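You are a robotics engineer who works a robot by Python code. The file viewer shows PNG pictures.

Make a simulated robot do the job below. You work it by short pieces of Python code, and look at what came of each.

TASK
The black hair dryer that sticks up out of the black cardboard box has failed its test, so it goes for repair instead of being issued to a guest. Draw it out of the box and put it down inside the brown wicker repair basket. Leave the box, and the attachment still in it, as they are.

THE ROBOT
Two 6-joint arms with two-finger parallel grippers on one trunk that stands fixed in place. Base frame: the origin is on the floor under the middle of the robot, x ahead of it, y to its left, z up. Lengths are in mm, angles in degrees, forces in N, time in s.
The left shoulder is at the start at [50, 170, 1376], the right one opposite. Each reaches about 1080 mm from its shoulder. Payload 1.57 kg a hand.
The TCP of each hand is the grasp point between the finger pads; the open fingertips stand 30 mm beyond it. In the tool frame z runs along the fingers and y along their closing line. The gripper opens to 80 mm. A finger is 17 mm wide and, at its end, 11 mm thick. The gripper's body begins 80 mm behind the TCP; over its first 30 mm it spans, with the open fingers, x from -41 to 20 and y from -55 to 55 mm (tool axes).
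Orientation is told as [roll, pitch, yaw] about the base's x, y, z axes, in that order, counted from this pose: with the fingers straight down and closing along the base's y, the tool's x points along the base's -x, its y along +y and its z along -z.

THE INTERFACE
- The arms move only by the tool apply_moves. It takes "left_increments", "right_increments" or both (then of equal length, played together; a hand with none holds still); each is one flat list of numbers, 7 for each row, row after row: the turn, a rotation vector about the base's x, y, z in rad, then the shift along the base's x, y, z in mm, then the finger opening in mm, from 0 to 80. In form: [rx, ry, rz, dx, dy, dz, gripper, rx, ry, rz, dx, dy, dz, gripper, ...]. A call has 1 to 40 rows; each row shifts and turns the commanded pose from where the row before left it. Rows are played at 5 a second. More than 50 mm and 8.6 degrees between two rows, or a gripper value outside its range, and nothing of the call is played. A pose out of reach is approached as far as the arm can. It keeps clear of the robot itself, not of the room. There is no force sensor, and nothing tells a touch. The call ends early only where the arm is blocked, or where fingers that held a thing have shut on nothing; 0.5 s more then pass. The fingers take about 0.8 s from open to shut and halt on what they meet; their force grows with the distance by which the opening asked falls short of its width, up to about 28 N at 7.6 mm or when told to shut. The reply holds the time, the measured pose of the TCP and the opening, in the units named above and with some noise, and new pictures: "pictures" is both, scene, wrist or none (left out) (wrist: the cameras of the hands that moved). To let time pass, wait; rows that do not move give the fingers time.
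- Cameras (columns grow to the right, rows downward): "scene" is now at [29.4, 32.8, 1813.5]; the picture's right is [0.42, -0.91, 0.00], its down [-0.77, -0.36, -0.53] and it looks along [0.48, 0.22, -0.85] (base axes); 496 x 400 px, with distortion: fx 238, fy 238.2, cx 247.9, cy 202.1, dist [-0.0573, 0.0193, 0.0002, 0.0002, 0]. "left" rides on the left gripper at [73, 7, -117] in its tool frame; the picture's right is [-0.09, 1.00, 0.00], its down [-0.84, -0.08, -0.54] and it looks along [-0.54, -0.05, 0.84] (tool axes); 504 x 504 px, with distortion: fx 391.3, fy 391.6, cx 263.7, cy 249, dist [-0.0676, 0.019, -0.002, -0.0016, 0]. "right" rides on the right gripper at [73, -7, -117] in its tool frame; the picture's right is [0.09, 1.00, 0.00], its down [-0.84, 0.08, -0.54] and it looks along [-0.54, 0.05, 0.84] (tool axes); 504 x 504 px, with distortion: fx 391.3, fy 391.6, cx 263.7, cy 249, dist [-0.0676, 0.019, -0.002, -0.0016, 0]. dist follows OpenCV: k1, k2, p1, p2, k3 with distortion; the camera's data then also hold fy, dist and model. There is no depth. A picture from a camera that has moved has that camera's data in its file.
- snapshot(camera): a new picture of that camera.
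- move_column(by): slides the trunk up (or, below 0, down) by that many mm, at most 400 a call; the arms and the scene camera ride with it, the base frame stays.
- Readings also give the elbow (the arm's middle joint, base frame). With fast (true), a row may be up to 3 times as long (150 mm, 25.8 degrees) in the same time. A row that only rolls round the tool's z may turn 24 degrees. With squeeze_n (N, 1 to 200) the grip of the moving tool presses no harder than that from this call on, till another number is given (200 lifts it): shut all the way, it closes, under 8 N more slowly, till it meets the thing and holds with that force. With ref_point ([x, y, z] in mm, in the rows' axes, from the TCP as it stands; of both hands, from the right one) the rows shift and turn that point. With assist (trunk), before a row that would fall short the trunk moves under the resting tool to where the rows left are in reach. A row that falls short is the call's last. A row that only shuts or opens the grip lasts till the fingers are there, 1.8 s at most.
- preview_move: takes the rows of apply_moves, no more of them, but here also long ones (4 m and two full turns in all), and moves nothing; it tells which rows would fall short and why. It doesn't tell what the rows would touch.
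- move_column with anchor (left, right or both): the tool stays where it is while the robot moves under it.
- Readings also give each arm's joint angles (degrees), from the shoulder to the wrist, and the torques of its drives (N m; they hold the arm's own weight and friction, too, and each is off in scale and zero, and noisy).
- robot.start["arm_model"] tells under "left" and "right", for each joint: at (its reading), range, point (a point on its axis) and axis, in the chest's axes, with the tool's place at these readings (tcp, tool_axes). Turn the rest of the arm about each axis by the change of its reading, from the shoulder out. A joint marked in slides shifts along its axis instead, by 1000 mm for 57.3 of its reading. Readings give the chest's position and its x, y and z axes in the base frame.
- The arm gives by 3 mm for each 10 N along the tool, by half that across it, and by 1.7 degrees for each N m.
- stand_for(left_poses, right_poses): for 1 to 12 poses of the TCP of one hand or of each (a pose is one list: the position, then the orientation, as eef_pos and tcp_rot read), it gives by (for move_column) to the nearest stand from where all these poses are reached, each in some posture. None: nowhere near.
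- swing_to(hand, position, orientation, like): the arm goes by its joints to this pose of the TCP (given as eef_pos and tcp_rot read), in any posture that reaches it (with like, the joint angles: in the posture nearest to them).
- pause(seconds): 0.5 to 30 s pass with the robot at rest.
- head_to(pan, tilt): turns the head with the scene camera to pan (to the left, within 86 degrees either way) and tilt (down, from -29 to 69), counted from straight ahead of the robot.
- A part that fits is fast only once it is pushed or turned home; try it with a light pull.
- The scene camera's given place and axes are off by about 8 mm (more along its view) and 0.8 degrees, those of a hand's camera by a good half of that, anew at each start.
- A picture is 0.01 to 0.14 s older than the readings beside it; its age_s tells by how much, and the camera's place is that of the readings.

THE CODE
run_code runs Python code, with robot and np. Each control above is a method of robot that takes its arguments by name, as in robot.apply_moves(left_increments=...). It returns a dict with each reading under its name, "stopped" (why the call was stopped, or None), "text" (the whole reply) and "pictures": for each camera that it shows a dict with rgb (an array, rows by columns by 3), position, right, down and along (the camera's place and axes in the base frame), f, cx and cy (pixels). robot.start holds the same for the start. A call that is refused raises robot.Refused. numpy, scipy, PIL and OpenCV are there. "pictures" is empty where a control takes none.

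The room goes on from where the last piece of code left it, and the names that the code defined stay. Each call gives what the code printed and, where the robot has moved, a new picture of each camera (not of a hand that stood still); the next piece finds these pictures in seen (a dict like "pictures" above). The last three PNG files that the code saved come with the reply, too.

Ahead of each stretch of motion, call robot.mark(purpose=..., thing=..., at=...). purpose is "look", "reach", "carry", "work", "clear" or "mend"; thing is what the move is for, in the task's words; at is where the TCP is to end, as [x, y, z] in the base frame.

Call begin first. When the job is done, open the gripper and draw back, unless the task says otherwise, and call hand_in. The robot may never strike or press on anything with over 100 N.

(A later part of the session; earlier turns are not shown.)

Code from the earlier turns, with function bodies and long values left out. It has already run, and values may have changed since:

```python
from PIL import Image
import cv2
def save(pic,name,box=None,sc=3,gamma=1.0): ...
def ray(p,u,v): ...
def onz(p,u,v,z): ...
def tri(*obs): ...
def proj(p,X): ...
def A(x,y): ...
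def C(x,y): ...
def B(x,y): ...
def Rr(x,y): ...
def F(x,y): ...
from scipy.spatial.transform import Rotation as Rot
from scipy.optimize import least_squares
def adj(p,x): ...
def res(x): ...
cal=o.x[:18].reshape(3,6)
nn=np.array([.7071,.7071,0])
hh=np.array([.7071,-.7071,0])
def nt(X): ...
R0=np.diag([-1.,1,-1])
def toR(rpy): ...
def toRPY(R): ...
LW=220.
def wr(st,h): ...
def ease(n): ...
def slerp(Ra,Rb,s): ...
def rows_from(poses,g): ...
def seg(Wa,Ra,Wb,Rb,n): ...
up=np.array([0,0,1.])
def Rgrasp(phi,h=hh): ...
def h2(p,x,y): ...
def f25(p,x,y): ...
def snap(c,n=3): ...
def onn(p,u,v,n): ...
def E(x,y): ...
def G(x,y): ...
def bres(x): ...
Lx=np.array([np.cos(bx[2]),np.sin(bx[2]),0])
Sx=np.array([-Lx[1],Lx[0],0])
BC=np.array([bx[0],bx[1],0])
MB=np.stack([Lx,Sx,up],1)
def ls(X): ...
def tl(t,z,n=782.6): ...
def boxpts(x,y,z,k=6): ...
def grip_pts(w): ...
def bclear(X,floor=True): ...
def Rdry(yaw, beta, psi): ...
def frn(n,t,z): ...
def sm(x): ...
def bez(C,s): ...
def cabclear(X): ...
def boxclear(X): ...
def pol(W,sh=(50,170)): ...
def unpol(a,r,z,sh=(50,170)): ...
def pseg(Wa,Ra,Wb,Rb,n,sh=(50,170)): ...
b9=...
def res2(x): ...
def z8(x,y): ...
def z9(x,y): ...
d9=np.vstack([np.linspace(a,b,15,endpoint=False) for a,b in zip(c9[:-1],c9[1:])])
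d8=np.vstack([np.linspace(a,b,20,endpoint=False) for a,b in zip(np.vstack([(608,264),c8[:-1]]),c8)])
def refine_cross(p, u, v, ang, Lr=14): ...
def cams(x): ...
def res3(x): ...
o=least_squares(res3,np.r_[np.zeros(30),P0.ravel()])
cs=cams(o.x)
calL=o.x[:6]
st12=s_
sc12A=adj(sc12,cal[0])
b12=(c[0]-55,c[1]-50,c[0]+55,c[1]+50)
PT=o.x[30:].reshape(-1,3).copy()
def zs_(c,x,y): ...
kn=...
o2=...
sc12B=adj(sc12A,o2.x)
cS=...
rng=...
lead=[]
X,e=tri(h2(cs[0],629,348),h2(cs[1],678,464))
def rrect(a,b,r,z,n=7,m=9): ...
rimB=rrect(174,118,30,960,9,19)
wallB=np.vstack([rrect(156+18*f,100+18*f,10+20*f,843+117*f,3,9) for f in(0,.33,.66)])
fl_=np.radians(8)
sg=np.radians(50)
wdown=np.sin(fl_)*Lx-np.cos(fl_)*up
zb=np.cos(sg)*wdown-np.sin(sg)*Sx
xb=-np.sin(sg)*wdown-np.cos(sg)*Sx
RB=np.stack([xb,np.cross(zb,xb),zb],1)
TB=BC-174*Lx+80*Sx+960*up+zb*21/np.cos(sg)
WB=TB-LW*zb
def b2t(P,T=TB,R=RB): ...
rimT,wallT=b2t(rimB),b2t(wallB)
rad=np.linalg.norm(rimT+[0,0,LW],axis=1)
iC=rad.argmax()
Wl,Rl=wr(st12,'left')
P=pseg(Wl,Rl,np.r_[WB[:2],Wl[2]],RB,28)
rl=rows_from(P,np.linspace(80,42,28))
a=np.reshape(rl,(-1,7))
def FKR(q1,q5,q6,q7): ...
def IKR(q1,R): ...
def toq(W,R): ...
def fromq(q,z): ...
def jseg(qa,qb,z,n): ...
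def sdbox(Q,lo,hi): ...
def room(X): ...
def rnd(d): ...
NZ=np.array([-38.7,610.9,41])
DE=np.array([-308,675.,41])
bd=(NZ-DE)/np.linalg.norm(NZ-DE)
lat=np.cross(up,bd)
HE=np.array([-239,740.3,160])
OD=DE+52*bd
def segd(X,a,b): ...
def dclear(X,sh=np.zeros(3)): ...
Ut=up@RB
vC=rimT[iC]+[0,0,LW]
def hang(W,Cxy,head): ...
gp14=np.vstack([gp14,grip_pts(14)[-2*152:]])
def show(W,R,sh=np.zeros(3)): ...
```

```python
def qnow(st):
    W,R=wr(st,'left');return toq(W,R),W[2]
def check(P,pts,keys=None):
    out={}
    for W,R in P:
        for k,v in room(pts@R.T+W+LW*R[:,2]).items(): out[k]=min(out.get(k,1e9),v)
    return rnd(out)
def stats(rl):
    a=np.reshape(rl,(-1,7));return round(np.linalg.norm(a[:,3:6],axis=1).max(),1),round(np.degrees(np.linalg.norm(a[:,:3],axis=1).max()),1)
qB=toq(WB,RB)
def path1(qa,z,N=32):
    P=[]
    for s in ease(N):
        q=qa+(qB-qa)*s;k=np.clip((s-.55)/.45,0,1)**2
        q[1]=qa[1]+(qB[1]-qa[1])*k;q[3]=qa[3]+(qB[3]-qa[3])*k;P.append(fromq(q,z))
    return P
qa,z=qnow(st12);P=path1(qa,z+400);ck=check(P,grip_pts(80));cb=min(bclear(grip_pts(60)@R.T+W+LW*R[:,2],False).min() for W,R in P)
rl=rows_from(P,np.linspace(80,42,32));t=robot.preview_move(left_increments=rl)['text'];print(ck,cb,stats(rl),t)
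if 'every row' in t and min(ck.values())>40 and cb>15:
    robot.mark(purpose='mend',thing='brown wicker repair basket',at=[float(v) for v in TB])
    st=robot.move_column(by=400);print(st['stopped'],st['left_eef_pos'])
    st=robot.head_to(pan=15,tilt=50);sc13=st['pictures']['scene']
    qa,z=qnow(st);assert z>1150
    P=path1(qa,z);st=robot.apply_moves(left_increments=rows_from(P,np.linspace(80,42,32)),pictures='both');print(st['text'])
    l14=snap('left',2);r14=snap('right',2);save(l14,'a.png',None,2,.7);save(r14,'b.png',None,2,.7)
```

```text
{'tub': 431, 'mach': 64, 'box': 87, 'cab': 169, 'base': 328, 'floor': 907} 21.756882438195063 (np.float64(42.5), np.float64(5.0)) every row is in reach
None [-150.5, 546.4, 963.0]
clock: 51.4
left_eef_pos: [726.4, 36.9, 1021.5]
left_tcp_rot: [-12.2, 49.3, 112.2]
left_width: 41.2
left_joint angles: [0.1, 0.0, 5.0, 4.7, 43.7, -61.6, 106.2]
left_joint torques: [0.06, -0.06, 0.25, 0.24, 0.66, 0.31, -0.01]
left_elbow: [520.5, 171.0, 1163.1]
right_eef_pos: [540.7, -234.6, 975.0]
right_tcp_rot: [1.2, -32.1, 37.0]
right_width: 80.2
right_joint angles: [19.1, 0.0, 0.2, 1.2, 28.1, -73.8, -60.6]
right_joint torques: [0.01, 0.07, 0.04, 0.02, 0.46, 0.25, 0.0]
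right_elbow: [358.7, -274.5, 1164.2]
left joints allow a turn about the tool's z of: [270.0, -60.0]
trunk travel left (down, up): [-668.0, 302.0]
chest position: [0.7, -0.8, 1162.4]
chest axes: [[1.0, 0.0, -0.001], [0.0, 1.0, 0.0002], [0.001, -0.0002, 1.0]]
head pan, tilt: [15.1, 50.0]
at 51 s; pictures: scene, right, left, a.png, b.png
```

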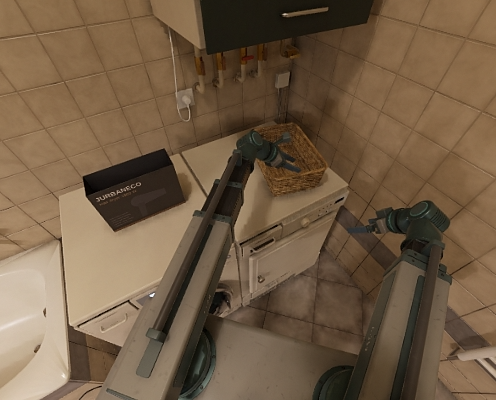

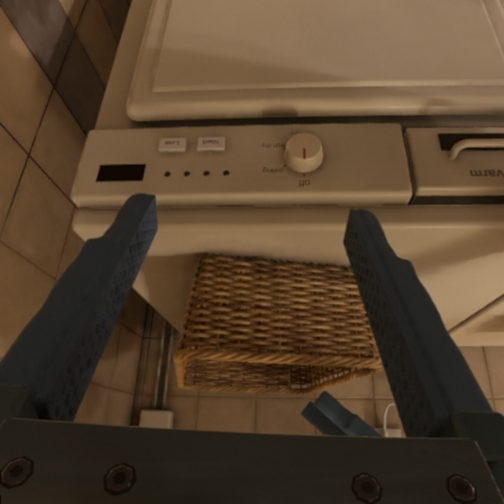

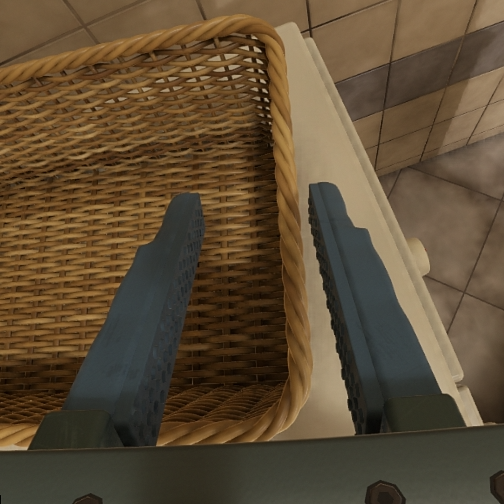

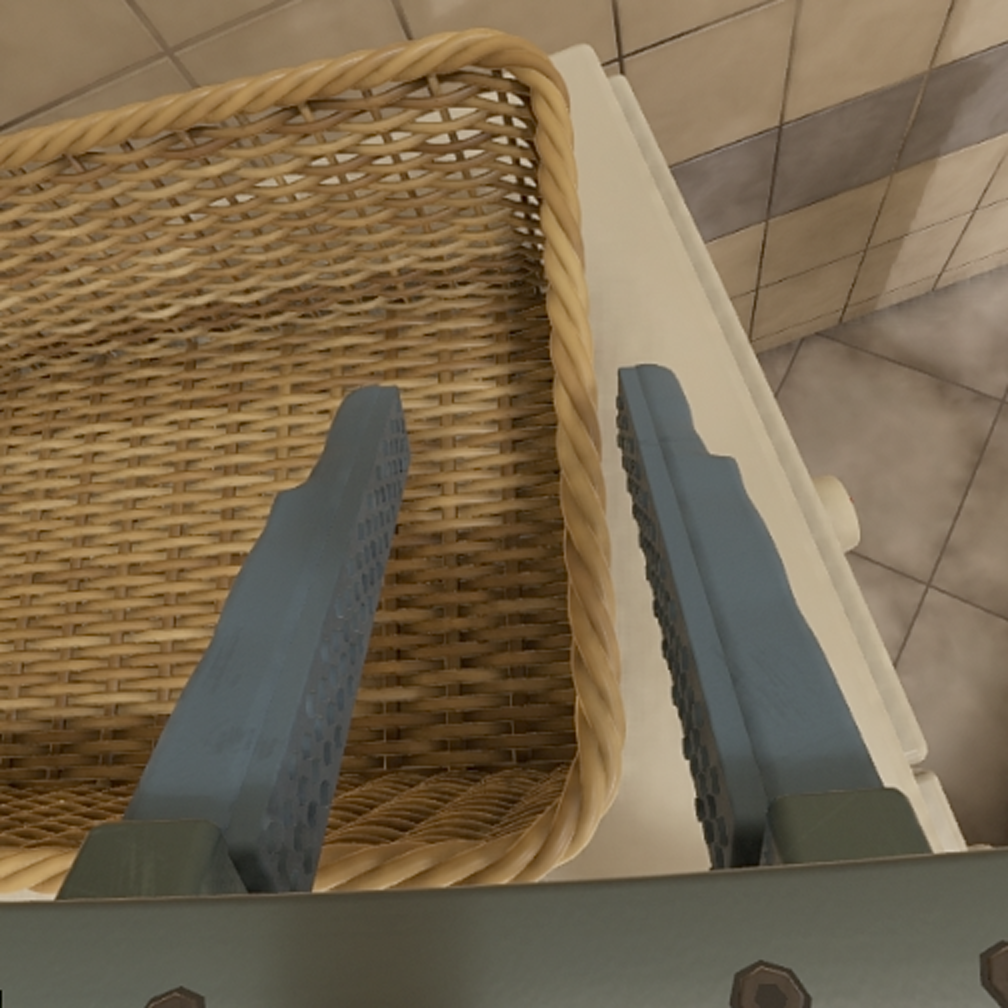

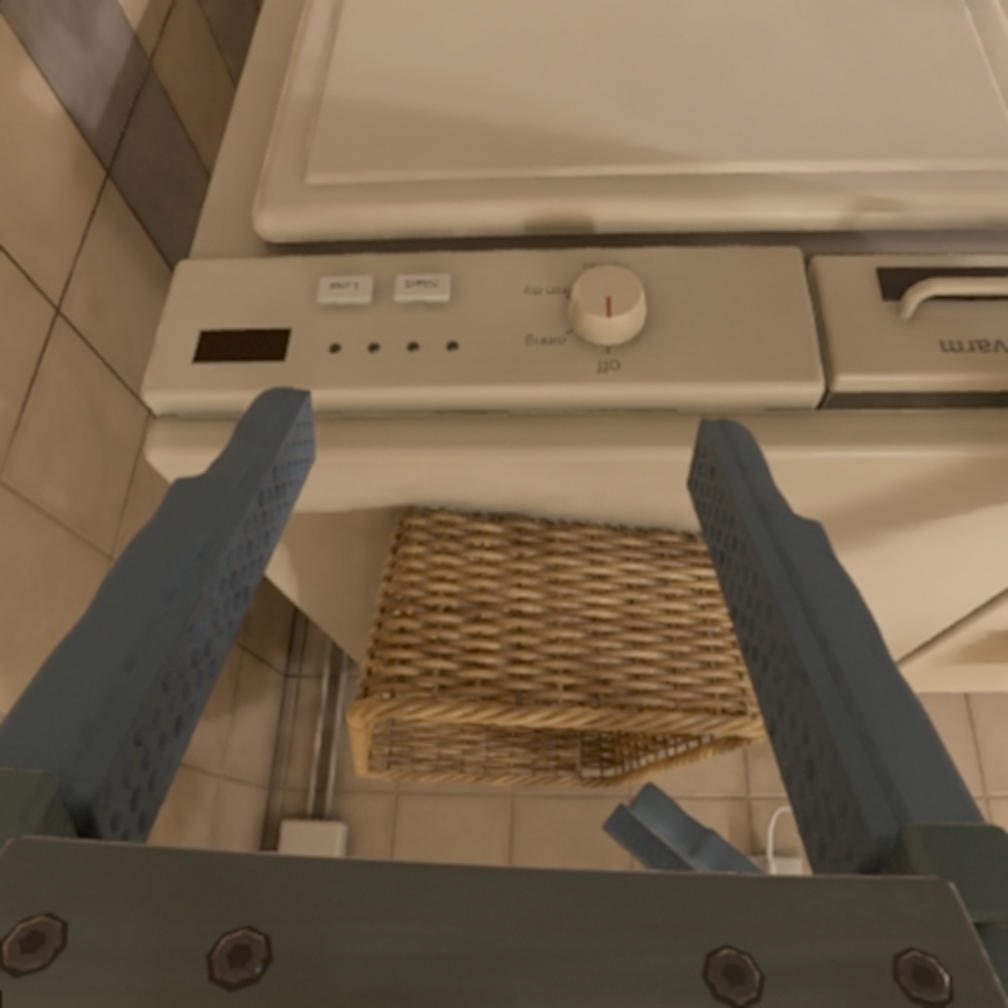

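```python
l14A=adj(l14,calL);r14A=adj(r14,cal[2]);st14=st
for z in(955,960,965):
    print(z,'near',[ls(onz(*h2(l14A,*q),z))[:2] for q in[(556,150),(570,350),(586,550),(598,720)]],'right',[ls(onz(*h2(l14A,*q),z))[:2] for q in[(100,127),(380,65)]],'left',[ls(onz(*h2(l14A,*q),z))[:2] for q in[(575,825),(480,868),(380,872),(30,872)]])
print('floor corners',[ls(onz(*h2(l14A,*q),848)) for q in[(570,765),(340,775),(20,785),(530,268),(20,375)]])
def overlay(p,pts,name,sc=2,box=None,gamma=.7,cols=((255,0,0),(0,255,0),(0,120,255),(255,255,0))):
    im=(255*(np.array(p['rgb'])/255.)**gamma).astype(np.uint8);o=np.zeros(2)
    if box is not None: im=im[box[1]:box[3],box[0]:box[2]];o=np.array(box[:2])
    im=cv2.resize(im,None,fx=sc,fy=sc,interpolation=cv2.INTER_CUBIC)
    for P_,c in zip(pts,cols):
        P_=np.atleast_2d(P_);d=P_-p['position'];P_=P_[d@p['along']>.45*np.linalg.norm(d,axis=1)]
        if len(P_):
            for u in proj(p,P_): cv2.circle(im,tuple(int(v) for v in (u-o+.5)*sc),2,c,-1)
    Image.fromarray(im).save(name)
overlay(l14A,[rimB@MB.T+BC,wallB[:48]@MB.T+BC],'a.png');overlay(r14A,[rimB@MB.T+BC,wallB[:48]@MB.T+BC],'b.png')
```

```text
955 near [array([-175.8,  -72.7]), array([-174.6,   -5. ]), array([-174.2,   51.5]), array([-173.6,   93.3])] right [array([ -10.8, -124.2]), array([-119.4, -121.9])] left [array([-166.2,  116.8]), array([-142.9,  125.5]), array([-117.9,  125.7]), array([-17.4, 124.5])]
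960 near [array([-176.3,  -68.3]), array([-175.1,   -2.3]), array([-174.7,   52.7]), array([-174.1,   93.4])] right [array([ -15.6, -118.5]), array([-121.4, -116.2])] left [array([-166.9,  116.3]), array([-144.2,  124.7]), array([-119.9,  125. ]), array([-22. , 123.7])]
965 near [array([-176.8,  -63.9]), array([-175.6,    0.3]), array([-175.2,   53.8]), array([-174.7,   93.5])] right [array([ -20.4, -112.8]), array([-123.3, -110.6])] left [array([-167.7,  115.8]), array([-145.6,  124. ]), array([-121.8,  124.2]), array([-26.6, 123. ])]
floor corners [array([-150. ,  106.9,  848. ]), array([-59.1, 105.9, 848. ]), array([ 90.5, 104.6, 848. ]), array([-148.6, -105. ,  848. ]), array([119.5, -95.7, 848. ])]
at 51 s; pictures: a.png, b.png
```

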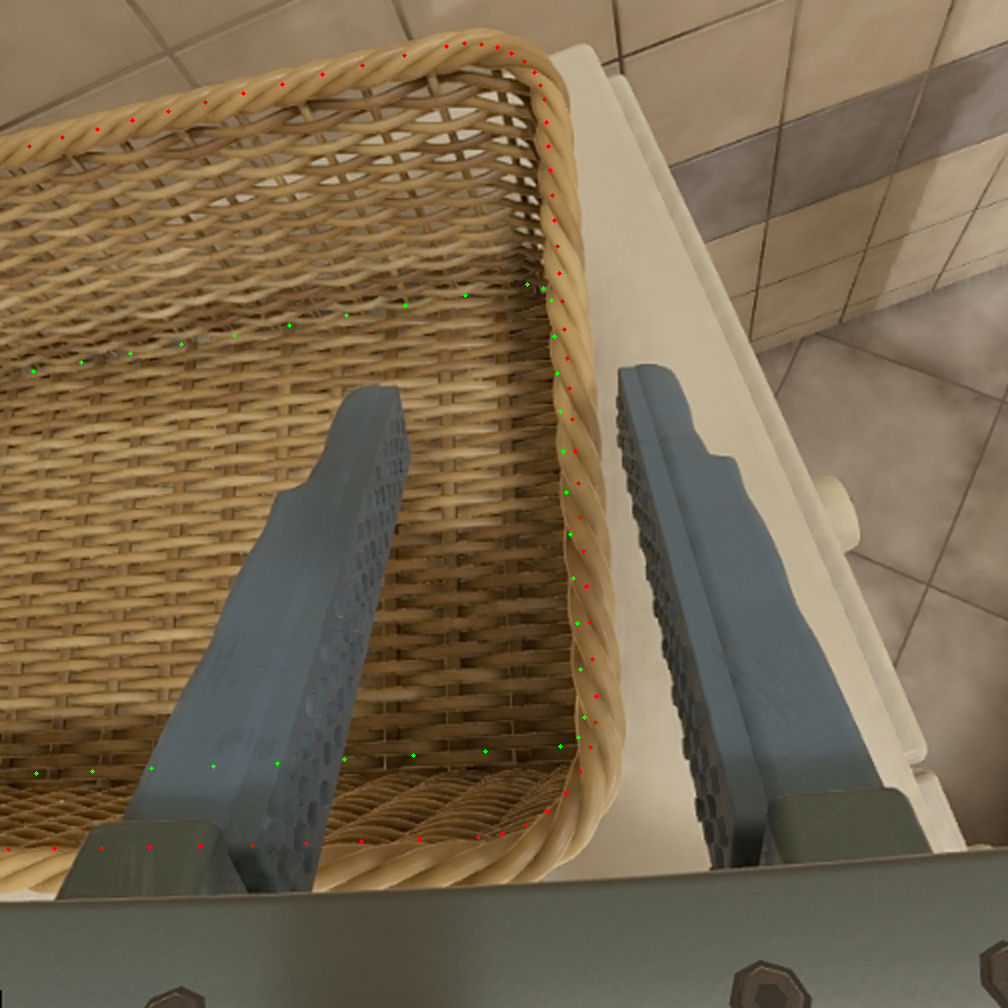

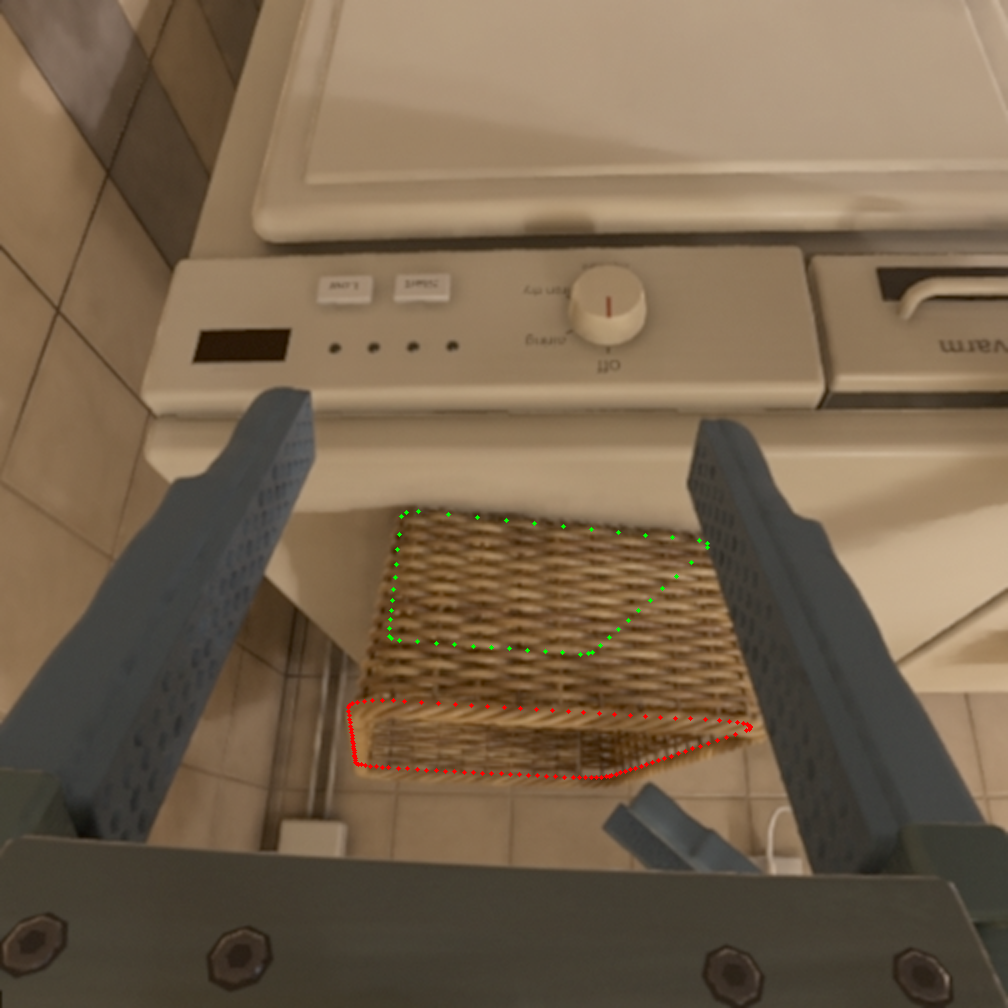

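```python
st=robot.move_column(by=-84);print(st['stopped'],ls(st['left_eef_pos']),st['left_joint torques'])
l15=snap('left',1)
st=robot.apply_moves(left_increments=[0,0,0,0,0,0,0],pictures='wrist');l16=st['pictures']['left'];stB=st
print(st['left_width'],ls(st['left_eef_pos']),st['left_tcp_rot'],st['left_joint torques'])
st=robot.move_column(by=50);print(st['text'])
l17=snap('left',1);r17=snap('right',1)
save(np.hstack([l15['rgb'],l16['rgb'],l17['rgb']]),'a.png',None,1,.7)
def bw(st,P_): W,R=wr(st,'left');return P_@R.T+W+LW*R[:,2]
overlay(adj(r17,cal[2]),[bw(st,rimT),bw(st,wallT[:48])],'b.png')
```

```text
None [-173.8   55.7  938.1] [-0.22, -0.06, 0.38, 0.23, 0.53, 0.31, 0.05]
8.2 [-173.8   55.3  937.8] [-11.6, 49.3, 112.9] [0.95, 0.0, 0.17, 0.1, 0.08, 0.3, -0.22]
clock: 54.9
left_eef_pos: [726.8, 36.1, 987.0]
left_tcp_rot: [-11.9, 49.4, 112.4]
left_width: 9.5
left_joint angles: [0.0, 0.0, 5.0, 4.7, 43.7, -61.7, 106.3]
left_joint torques: [0.34, -0.07, 0.29, 0.14, 0.98, 1.07, -0.47]
left_elbow: [519.2, 167.9, 1127.8]
right_eef_pos: [541.8, -236.0, 939.8]
right_tcp_rot: [1.2, -32.1, 37.0]
right_width: 80.2
right_joint angles: [19.1, 0.0, 0.2, 1.2, 28.1, -73.8, -60.6]
right_joint torques: [0.43, 0.07, -0.38, -0.41, 0.5, 0.23, -0.03]
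right_elbow: [354.5, -277.7, 1129.6]
trunk travel left (down, up): [-634.0, 336.0]
chest position: [0.3, 0.1, 1127.6]
chest axes: [[1.0, 0.0, -0.0015], [0.0, 1.0, 0.0002], [0.0015, -0.0002, 1.0]]
head pan, tilt: [15.1, 50.0]
at 55 s; pictures: scene, right, left, a.png, b.png
```

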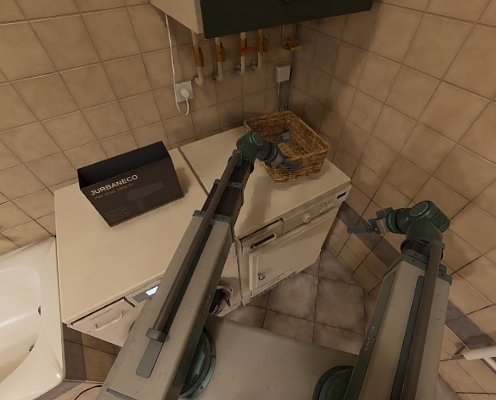

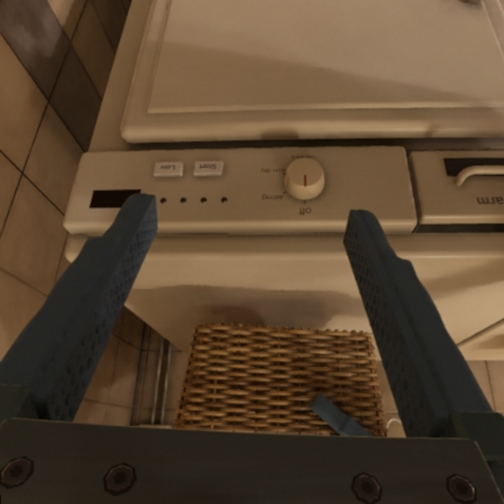

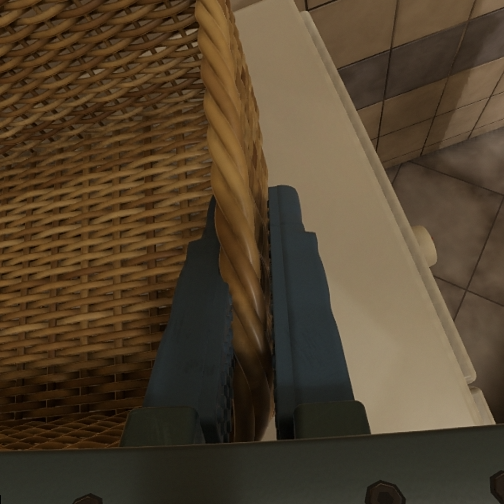

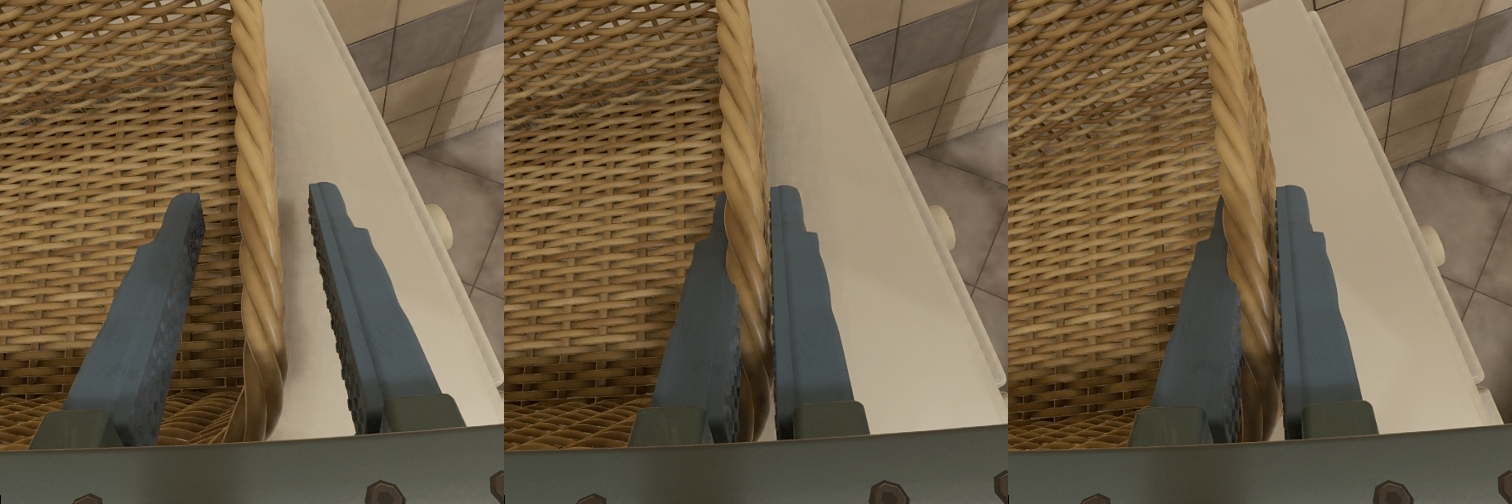

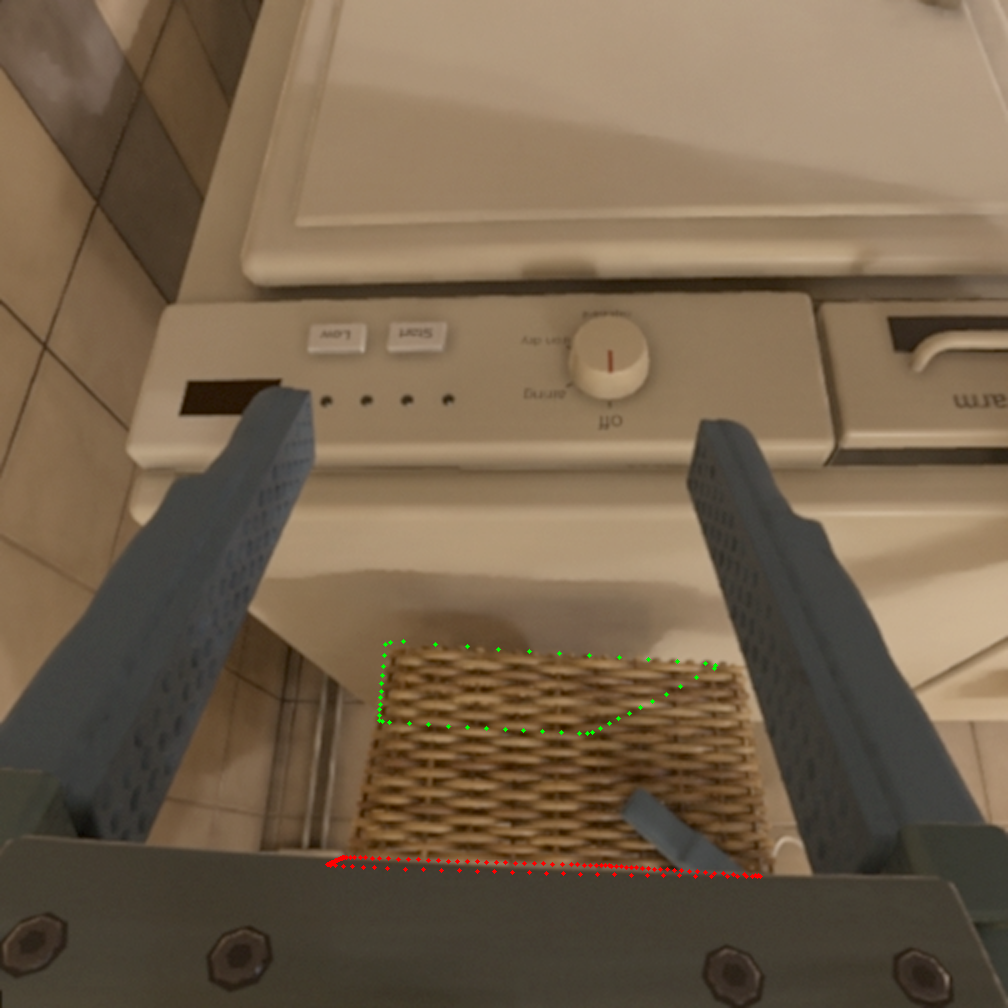

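```python
allB=np.vstack([rimT,wallT,grip_pts(10)])
qa,z=qnow(st)
for dz in(250,310): print(dz,check([fromq(qa,z+dz)],allB))
qH=np.array([30,440,-40,-100,46.])
P=jseg(qa,qH,z+310,40);rl=rows_from(P,0);print(check(P,allB),stats(rl),robot.preview_move(left_increments=rl)['text'])
comT=b2t(np.array([[0,3,890.]]))[0]
for W,R in P[::5]:
    T=W+LW*R[:,2];tq=np.cross(comT,R.T@[0,0,-3.5]);print(nt(T),nt(T+R@comT),'tool torque',tq,rnd(room(allB@R.T+T)))
```

```text
250 {'tub': 1187, 'mach': 296, 'box': 371, 'cab': 23, 'base': 613, 'floor': 1139}
310 {'tub': 1232, 'mach': 356, 'box': 401, 'cab': 16, 'base': 613, 'floor': 1199}
{'tub': 673, 'mach': 106, 'box': -55, 'cab': -5, 'base': 415, 'floor': 949} (np.float64(21.9), np.float64(3.5)) every row is in reach
[ 539.4  488.4 1297. ] [ 693.4  578.9 1246.9] tool torque [-402.9 -180.3 -442.4] {'tub': 1232, 'mach': 356, 'box': 401, 'cab': 16, 'base': 613, 'floor': 1199}
[ 555.3  451.6 1280. ] [ 709.9  544.6 1237. ] tool torque [-468.6 -147.  -396.7] {'tub': 1194, 'mach': 325, 'box': 355, 'cab': 6, 'base': 607, 'floor': 1168}
[ 579.3  386.5 1255.6] [ 732.2  484.5 1218.2] tool torque [-552.9  -85.2 -301.9] {'tub': 1127, 'mach': 277, 'box': 276, 'cab': -5, 'base': 598, 'floor': 1120}
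[ 604.   297.  1232.7] [ 752.1  400.6 1191.3] tool torque [-611.4   -3.2 -162.7] {'tub': 1050, 'mach': 229, 'box': 188, 'cab': -1, 'base': 581, 'floor': 1072}
[ 620.8  191.8 1220. ] [ 762.5  295.9 1161.2] tool torque [-610.4   78.5   -8.7] {'tub': 963, 'mach': 199, 'box': 113, 'cab': 33, 'base': 557, 'floor': 1042}
[ 623.6   84.8 1222. ] [ 758.3  178.9 1136.1] tool torque [-545.1  138.5  120.8] {'tub': 838, 'mach': 166, 'box': 42, 'cab': 74, 'base': 533, 'floor': 1009}
[ 612.5   -8.6 1236.6] [ 739.1   65.4 1123.1] tool torque [-440.5  167.9  202.9] {'tub': 754, 'mach': 129, 'box': -30, 'cab': 106, 'base': 488, 'floor': 972}
[ 594.5  -77.1 1256.2] [ 711.9  -26.1 1122. ] tool torque [-335.5  173.8  240.8] {'tub': 713, 'mach': 112, 'box': -54, 'cab': 135, 'base': 443, 'floor': 955}
[ 579.7 -115.4 1271.1] [ 689.8  -80.9 1126. ] tool torque [-265.2  170.4  252.6] {'tub': 673, 'mach': 106, 'box': -54, 'cab': 154, 'base': 415, 'floor': 949}
at 55 s; pictures: scene
```

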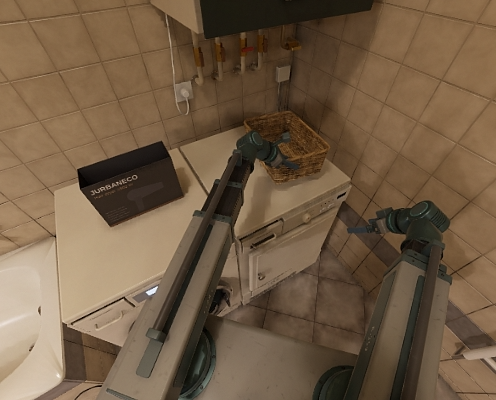

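```python
qa,z=qnow(st);q_in=qa.copy();q_in[0]=8;q_in[1]=440
Pa=jseg(qa,q_in,z,12);print(check(Pa,allB),stats(rows_from(Pa,0)))
qH=np.array([106,420,-55,-103,45.])
def pathc(q0,z,N=70):
    P=[]
    for s in ease(N):
        q=q0+(qH-q0)*s;q[2:]=q0[2:]+(qH-q0)[2:]*s**1.15;P.append(fromq(q,z))
    return P
Pc=pathc(q_in,z+325);print(check(Pc,allB),stats(rows_from(Pc,0)))
for W,R in Pc[::7]:
    T=W+LW*R[:,2];tq=np.cross(comT,R.T@[0,0,-3.5]);print(nt(T),nt(T+R@comT),'tool torque',tq,rnd(room(allB@R.T+T)))
W,R=Pc[-1];X=allB@R.T+W+LW*R[:,2]
for dz in range(0,-961,-120): print(dz,rnd(room(X+dz*up)),rnd(dclear(X+dz*up)[0]))
```

```text
{'tub': 916, 'mach': 46, 'box': 173, 'cab': 208, 'base': 481, 'floor': 889} (np.float64(15.7), np.float64(0.9))
{'tub': 474, 'mach': 184, 'box': 5, 'cab': 34, 'base': 213, 'floor': 979} (np.float64(22.7), np.float64(2.4))
[ 509.7  349.5 1312. ] [ 674.7  417.7 1261.9] tool torque [-402.9 -180.3 -442.4] {'tub': 1129, 'mach': 371, 'box': 273, 'cab': 68, 'base': 481, 'floor': 1214}
[ 546.3  306.6 1302.4] [ 716.7  363.4 1256.3] tool torque [-439.9 -162.6 -418.6] {'tub': 1087, 'mach': 354, 'box': 227, 'cab': 44, 'base': 480, 'floor': 1197}
[ 594.4  227.3 1284.8] [ 770.8  267.6 1244.2] tool torque [-504.5 -123.9 -362.3] {'tub': 1013, 'mach': 320, 'box': 166, 'cab': 59, 'base': 477, 'floor': 1163}
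[ 634.3  111.7 1263.4] [ 814.7  132.4 1225.8] tool torque [-573.5  -63.5 -266.4] {'tub': 917, 'mach': 278, 'box': 115, 'cab': 93, 'base': 473, 'floor': 1121}
[ 645.   -32.1 1244.7] [ 825.5  -33.7 1202.2] tool torque [-617.2   12.7 -134.3] {'tub': 820, 'mach': 238, 'box': 27, 'cab': 200, 'base': 466, 'floor': 1081}
[ 611.7 -184.8 1235.2] [ 785.8 -212.3 1177.4] tool torque [-609.9   90.5   13.8] {'tub': 681, 'mach': 213, 'box': 5, 'cab': 320, 'base': 454, 'floor': 1056}
[ 534.1 -320.6 1239.6] [ 690.8 -377.4 1158.3] tool torque [-543.2  152.8  148.2] {'tub': 554, 'mach': 192, 'box': 73, 'cab': 436, 'base': 428, 'floor': 1034}
[ 428.8 -418.3 1257.4] [ 554.8 -502.8 1150.7] tool torque [-431.   189.3  245.6] {'tub': 499, 'mach': 185, 'box': 250, 'cab': 538, 'base': 388, 'floor': 1004}
[ 321.5 -472.1 1283.6] [ 407.6 -575.8 1156.1] tool torque [-302.6  201.1  300.6] {'tub': 480, 'mach': 220, 'box': 409, 'cab': 606, 'base': 325, 'floor': 985}
[ 234.8 -491.7 1310.1] [ 282.2 -603.2 1169.7] tool torque [-189.4  197.8  323.5] {'tub': 476, 'mach': 264, 'box': 494, 'cab': 652, 'base': 261, 'floor': 979}
[ 181.6 -494.  1329.1] [ 202.3 -605.8 1182.7] tool torque [-115.1  191.   329.7] {'tub': 500, 'mach': 316, 'box': 526, 'cab': 680, 'base': 213, 'floor': 983}
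0 {'tub': 500, 'mach': 316, 'box': 526, 'cab': 680, 'base': 213, 'floor': 983} {'barrel': 901, 'handle': 814, 'lead': 755}
-120 {'tub': 387, 'mach': 283, 'box': 450, 'cab': 681, 'base': 213, 'floor': 863} {'barrel': 781, 'handle': 696, 'lead': 638}
-240 {'tub': 280, 'mach': 273, 'box': 397, 'cab': 697, 'base': 213, 'floor': 743} {'barrel': 662, 'handle': 578, 'lead': 522}
-360 {'tub': 186, 'mach': 193, 'box': 376, 'cab': 733, 'base': 213, 'floor': 623} {'barrel': 542, 'handle': 460, 'lead': 408}
-480 {'tub': 114, 'mach': 108, 'box': 376, 'cab': 786, 'base': 213, 'floor': 503} {'barrel': 422, 'handle': 345, 'lead': 298}
-600 {'tub': 45, 'mach': 47, 'box': 376, 'cab': 853, 'base': 213, 'floor': 383} {'barrel': 303, 'handle': 234, 'lead': 199}
-720 {'tub': 35, 'mach': 47, 'box': 399, 'cab': 930, 'base': 213, 'floor': 263} {'barrel': 184, 'handle': 134, 'lead': 121}
-840 {'tub': 35, 'mach': 47, 'box': 442, 'cab': 1016, 'base': 137, 'floor': 143} {'barrel': 66, 'handle': 53, 'lead': 44}
-960 {'tub': 35, 'mach': 47, 'box': 506, 'cab': 1108, 'base': 83, 'floor': 23} {'barrel': -34, 'handle': 3, 'lead': 9}
at 55 s; pictures: none, as the robot has not moved
```

```python
W=unpol(106.5,480,493);RH=hang(W,(DE-38*bd-10*lat)[:2],0);qH=toq(W,RH);show(W,RH)
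def pathc(q0,z,N=76):
    P=[]
    for s in ease(N):
        q=q0+(qH-q0)*s;q[0]=q0[0]+(qH[0]-q0[0])*(1-(1-s)**1.35);q[1]=q0[1]-100*s*(1-s)+(qH[1]-q0[1])*s**3;q[2:]=q0[2:]+(qH-q0)[2:]*s**1.4;P.append(fromq(q,z))
    return P
Pc=pathc(q_in,z+325);print(check(Pc,allB),stats(rows_from(Pc,0)))
W,R=Pc[-1];X=allB@R.T+W+LW*R[:,2]
for dz in range(-480,-961,-80): print(dz,rnd(room(X+dz*up)),rnd(dclear(X+dz*up)[0]))
robot.mark(purpose='mend',thing='black hair dryer',at=[-265,535,400])
st=robot.apply_moves(left_increments=rows_from(Pa,0),pictures='wrist');l18=st['pictures']['left'];print(st['stopped'],st['left_width'],st['left_joint torques'])
def flow(a,b,box=(20,20,190,230)):
    f=lambda p:np.mean(p['rgb'],2).astype(np.uint8)
    A_,B_=f(a),f(b);m=np.zeros_like(A_);m[box[1]:box[3],box[0]:box[2]]=255
    p0=cv2.goodFeaturesToTrack(A_,80,.02,6,mask=m);p1,s,_=cv2.calcOpticalFlowPyrLK(A_,B_,p0,None,winSize=(41,41),maxLevel=2)
    return np.median((p1-p0)[s[:,0]==1,0],0)
fw=flow(l17,l18);print('creep px',fw)
if not st['stopped'] and np.linalg.norm(fw)<8:
    st=robot.move_column(by=325);print(st['text'])
l19=snap('left',1);print(flow(l18,l19))
save(np.hstack([l17['rgb'],l18['rgb'],l19['rgb']]),'a.png',None,1,.7)
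```

```text
q [ 106.5  480.   -65.4 -101.5   47.9] T [-261.9  532.6  403.3] U [ 95.3   0.  -30.4] low [-347.3  674.1   66.8] 
   basket {'tub': 52, 'mach': 277, 'box': 734, 'cab': 1324, 'base': 142, 'floor': 67} {'barrel': 36, 'handle': 68, 'lead': 79} contact lat,z -26 71 grip 61 204
{'tub': 501, 'mach': 214, 'box': 23, 'cab': 32, 'base': 268, 'floor': 1006} (np.float64(22.7), np.float64(2.6))
-480 {'tub': 164, 'mach': 132, 'box': 398, 'cab': 825, 'base': 268, 'floor': 546} {'barrel': 481, 'handle': 389, 'lead': 354}
-560 {'tub': 111, 'mach': 91, 'box': 398, 'cab': 867, 'base': 268, 'floor': 466} {'barrel': 401, 'handle': 314, 'lead': 285}
-640 {'tub': 62, 'mach': 67, 'box': 399, 'cab': 914, 'base': 268, 'floor': 386} {'barrel': 321, 'handle': 241, 'lead': 223}
-720 {'tub': 52, 'mach': 67, 'box': 408, 'cab': 966, 'base': 268, 'floor': 306} {'barrel': 242, 'handle': 174, 'lead': 168}
-800 {'tub': 52, 'mach': 67, 'box': 432, 'cab': 1021, 'base': 230, 'floor': 226} {'barrel': 164, 'handle': 120, 'lead': 125}
-880 {'tub': 52, 'mach': 67, 'box': 469, 'cab': 1080, 'base': 175, 'floor': 146} {'barrel': 88, 'handle': 82, 'lead': 94}
-960 {'tub': 8, 'mach': 67, 'box': 516, 'cab': 1141, 'base': 142, 'floor': 66} {'barrel': 35, 'handle': 68, 'lead': 78}
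None 10.2 [-0.36, -0.09, 0.21, 0.04, 0.93, 1.16, -0.5]
creep px [0.2 3.3]
clock: 62.4
left_eef_pos: [606.9, 112.6, 1311.5]
left_tcp_rot: [-12.5, 49.5, 119.9]
left_width: 10.2
left_joint angles: [8.1, 0.0, 1.2, 0.9, 43.9, -61.5, 105.9]
left_joint torques: [0.21, -0.06, 0.26, -0.21, 0.97, 1.11, -0.49]
left_elbow: [385.0, 215.6, 1456.1]
right_eef_pos: [542.9, -234.8, 1265.8]
right_tcp_rot: [1.2, -32.1, 37.0]
right_width: 80.2
right_joint angles: [19.1, 0.0, 0.2, 1.2, 28.2, -73.7, -60.6]
right_joint torques: [-0.22, 0.06, -0.14, -0.16, 0.51, 0.3, 0.0]
right_elbow: [355.7, -276.2, 1452.1]
trunk travel left (down, up): [-959.0, 11.0]
chest position: [2.2, 0.1, 1452.1]
chest axes: [[1.0, 0.0, -0.0013], [0.0, 1.0, 0.0], [0.0013, 0.0, 1.0]]
head pan, tilt: [15.1, 50.0]
[0.3 0.3]
at 62 s; pictures: scene, right, left, a.png
```

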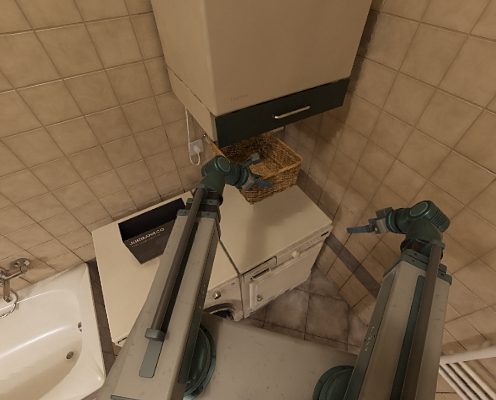

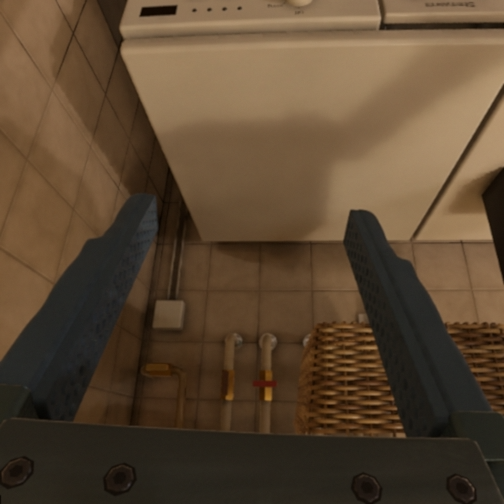

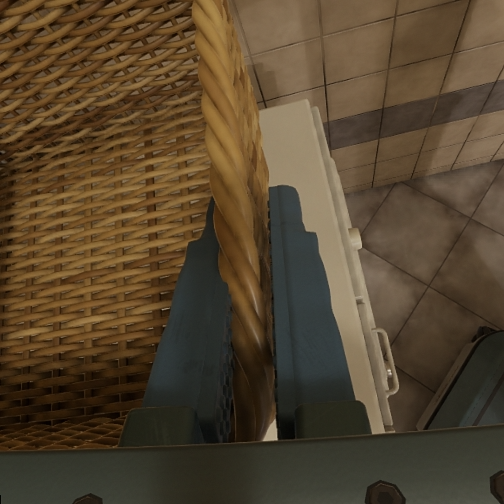

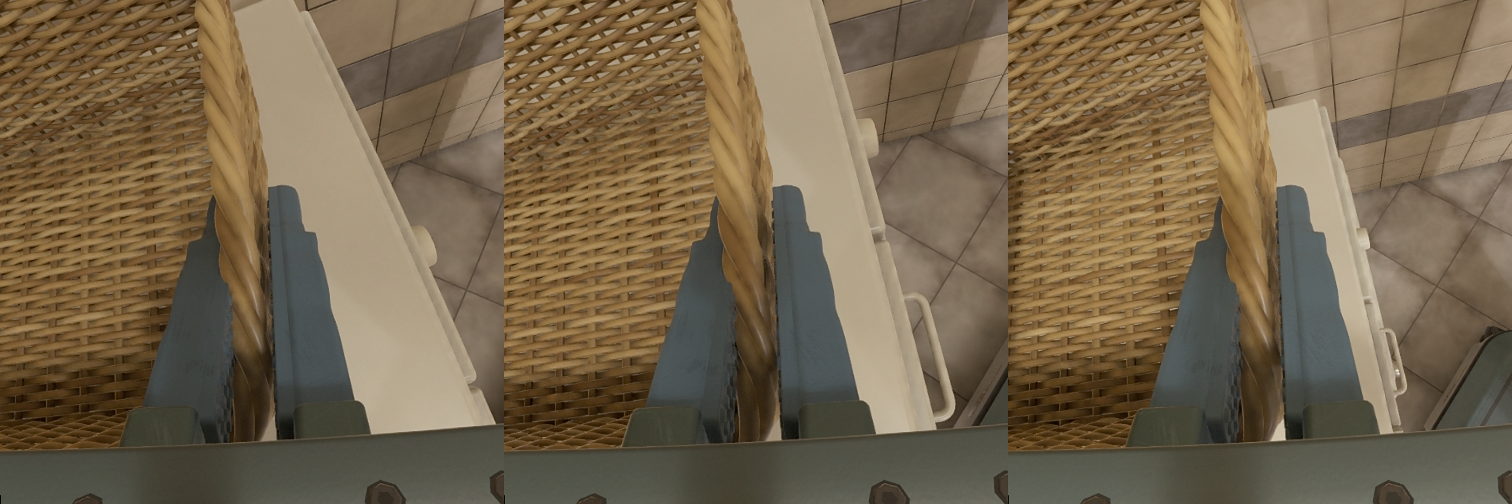

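```python
st19=st;sc19=snap('scene',4);sc19A=adj(sc19,cal[0]);r19A=adj(snap('right',1),cal[2]);l19A=adj(l19,calL)
rimB=rrect(175,120,28,962,9,19)+[0,4,0]
wallB=np.vstack([rrect(156+19*f,102+18*f,10+18*f,843+119*f,3,9) for f in(0,.33,.66)])+[0,4,0]
WG_,RG_=wr(stB,'left');TG_=WG_+LW*RG_[:,2]
def setsag(pitch,roll,yaw=0):
    global rimT,wallT,allB,Ut,vC,iC,comT
    pv=np.array([-175,65,945.]);Rs=Rot.from_euler('xyz',[roll,pitch,yaw],degrees=True).as_matrix()
    f=lambda P_:b2t((P_-pv)@Rs.T+pv,TG_,RG_)
    rimT,wallT=f(rimB),f(wallB);allB=np.vstack([rimT,wallT,gp14]);Ut=(MB@Rs[:,2])@RG_
    iC=np.linalg.norm(rimT+[0,0,LW],axis=1).argmax();vC=rimT[iC]+[0,0,LW];comT=f(np.array([[0,4,890.]]))[0]
setsag(4,0)
overlay(sc19A,[bw(st,rimT)[::2],bw(st,wallT[:48])],'a.png',7,(190,110,330,220))
overlay(r19A,[bw(st,rimT),bw(st,wallT[:48])],'b.png',3,(270,290,504,450))
overlay(l19A,[bw(st,rimT),bw(st,wallT[:48])],'c.png',2)
print(np.linalg.norm(vC))
```

```text
509.0700393652975
at 62 s; pictures: a.png, b.png, c.png
```

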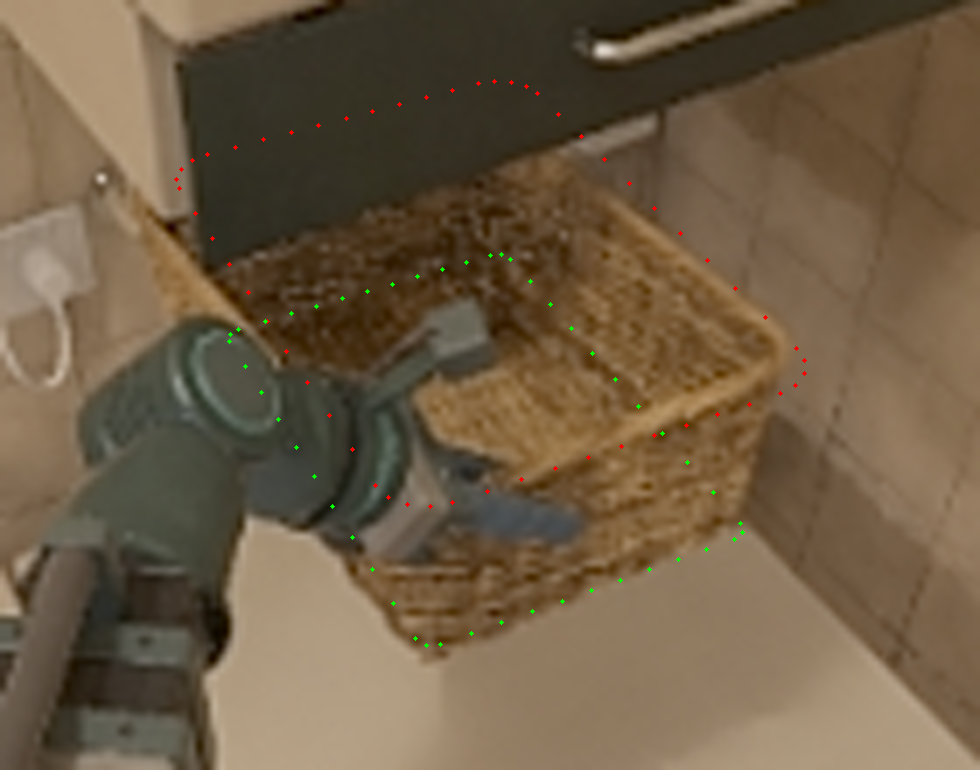

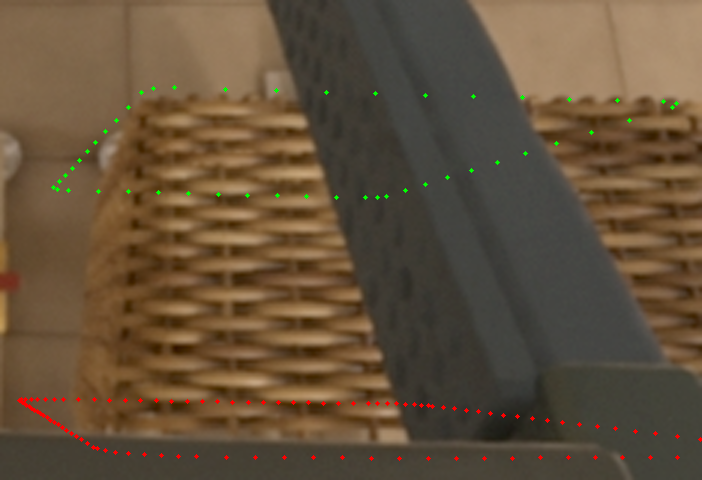

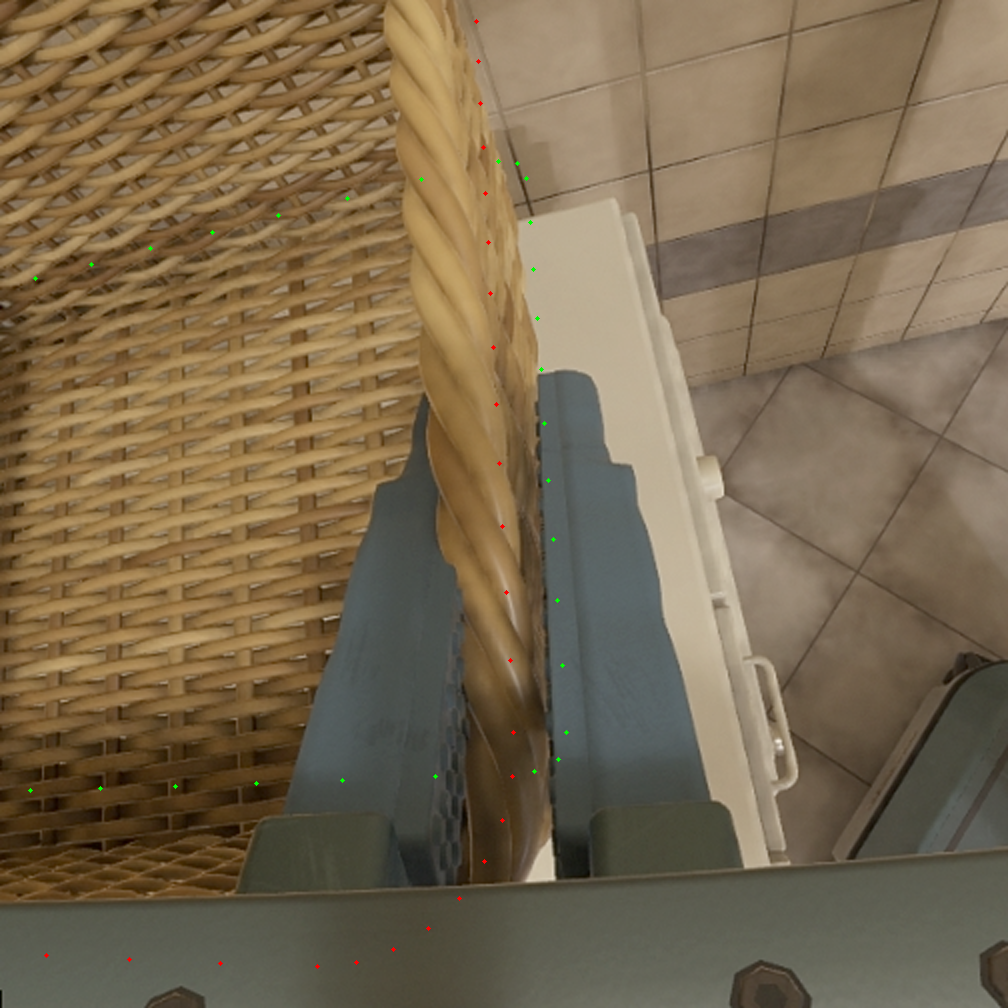

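```python
rimD=rrect(175,120,28,962,12,120)+[0,4,0];botD=rrect(157,103,10,843,6,120)+[0,4,0]
def bmap(x):
    pv=np.array([-175,65,945.]);Rs=Rot.from_euler('xyz',x[:3],degrees=True).as_matrix()
    return (lambda P_:b2t((P_-pv)@Rs.T+pv+x[3:6],TG_,RG_)),Rs
def setb(x):
    global rimT,wallT,allB,Ut,vC,iC,comT,xb_
    f,Rs=bmap(x);xb_=np.array(x)
    rimT,wallT=f(rimB),f(wallB);allB=np.vstack([rimT,wallT,gp14]);Ut=(MB@Rs[:,2])@RG_
    iC=np.linalg.norm(rimT+[0,0,LW],axis=1).argmax();vC=rimT[iC]+[0,0,LW];comT=f(np.array([[0,4,890.]]))[0]
def cdist(p,X,uv):
    d=X-p['position'];ok=d@p['along']>.5*np.linalg.norm(d,axis=1);U=proj(p,X);a,b=U[:-1],U[1:];ok=ok[:-1]&ok[1:];a,b=a[ok],b[ok]
    t=np.clip(((uv-a)*(b-a)).sum(1)/(((b-a)**2).sum(1)+1e-9),0,1);e=uv-a-t[:,None]*(b-a);i=np.linalg.norm(e,axis=1).argmin()
    v=(b-a)[i];return np.linalg.norm(e[i])*np.sign(v[0]*e[i][1]-v[1]*e[i][0])
def px(box,sc,x,y): return np.array([box[0]+(x+.5)/sc-.5,box[1]+(y+.5)/sc-.5])
def fitb(st,obs,x0):
    def r(x):
        f,_=bmap(x);C_=dict(r=bw(st,f(rimD)),b=bw(st,f(botD)))
        return np.r_[(x[:3]-x0[:3])/5,x[3:]/2.5,[cdist(p,C_[k],uv)/s for p,k,uv,s in obs]]
    o=least_squares(r,x0,diff_step=None);print(o.x,o.fun[6:]);return o.x
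obs=[(sc19A,'r',px((190,110),7,*q),1.2) for q in[(590,185),(750,318),(700,405),(540,472),(190,260),(270,350)]]+[(sc19A,'b',px((190,110),7,*q),1.5) for q in[(450,652),(720,535)]]
obs+=[(l19A,'r',px((0,0),2,*q),4) for q in[(420,30),(448,280),(482,520)]]+[(r19A,'b',px((270,290),3,*q),2) for q in[(170,100),(650,100)]]
setb(fitb(st,obs,np.array([0,4,6,0,0,0.])));print(np.linalg.norm(vC))
overlay(sc19A,[bw(st,rimT)[::2],bw(st,wallT[:48])],'a.png',7,(190,110,330,220))
W=unpol(106.5,470,493);RH=hang(W,(DE-35*bd-15*lat)[:2],0);qH=toq(W,RH);show(W,RH)
def pathc(q0,z,N=76):
    P=[]
    for s in ease(N):
        q=q0+(qH-q0)*s;q[0]=q0[0]+(qH[0]-q0[0])*(1-(1-s)**1.5);q[1]=q0[1]-100*s*(1-s)+(qH[1]-q0[1])*s**3;q[2:]=q0[2:]+(qH-q0)[2:]*s**1.8;P.append(fromq(q,z))
    return P
qa,z=qnow(st);Pc=pathc(qa,z);print(check(Pc,allB),stats(rows_from(Pc,0)))
print(robot.preview_move(left_increments=rows_from(Pc[::2],0))['text'])
```

```text
[-0.   5.7  4.2  2.5 -0.5  0.8] [-0.4 -0.8  0.5  0.8 -0.5 -1.   0.5  0.5 -0.4 -0.6  0.1 -0.7 -0. ]
506.08132755245686
 q [ 106.5  470.   -65.5 -101.5   41.5] T [-259.2  522.8  403.8] U [ 95.    0.3 -31.3] low [-345.5  668.5   62.7] 
   basket {'tub': 51, 'mach': 270, 'box': 727, 'cab': 1318, 'base': 134, 'floor': 63} {'barrel': 33, 'handle': 64, 'lead': 74} contact lat,z -30 66 grip 65 211
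{'tub': 501, 'mach': 219, 'box': 40, 'cab': 31, 'base': 260, 'floor': 1004} (np.float64(22.4), np.float64(2.9))
left hand would fall short: row 26, 29, 30, 31, 32, 33, 34, 35, 36, 38 (row 26: the arm can't take that pose from this posture; short by 40.0 mm and 6.0 degrees; another posture of the arm reaches the last pose; with assist the robot looks for a place from which the rows are in reach)
at 62 s; pictures: scene, a.png
```

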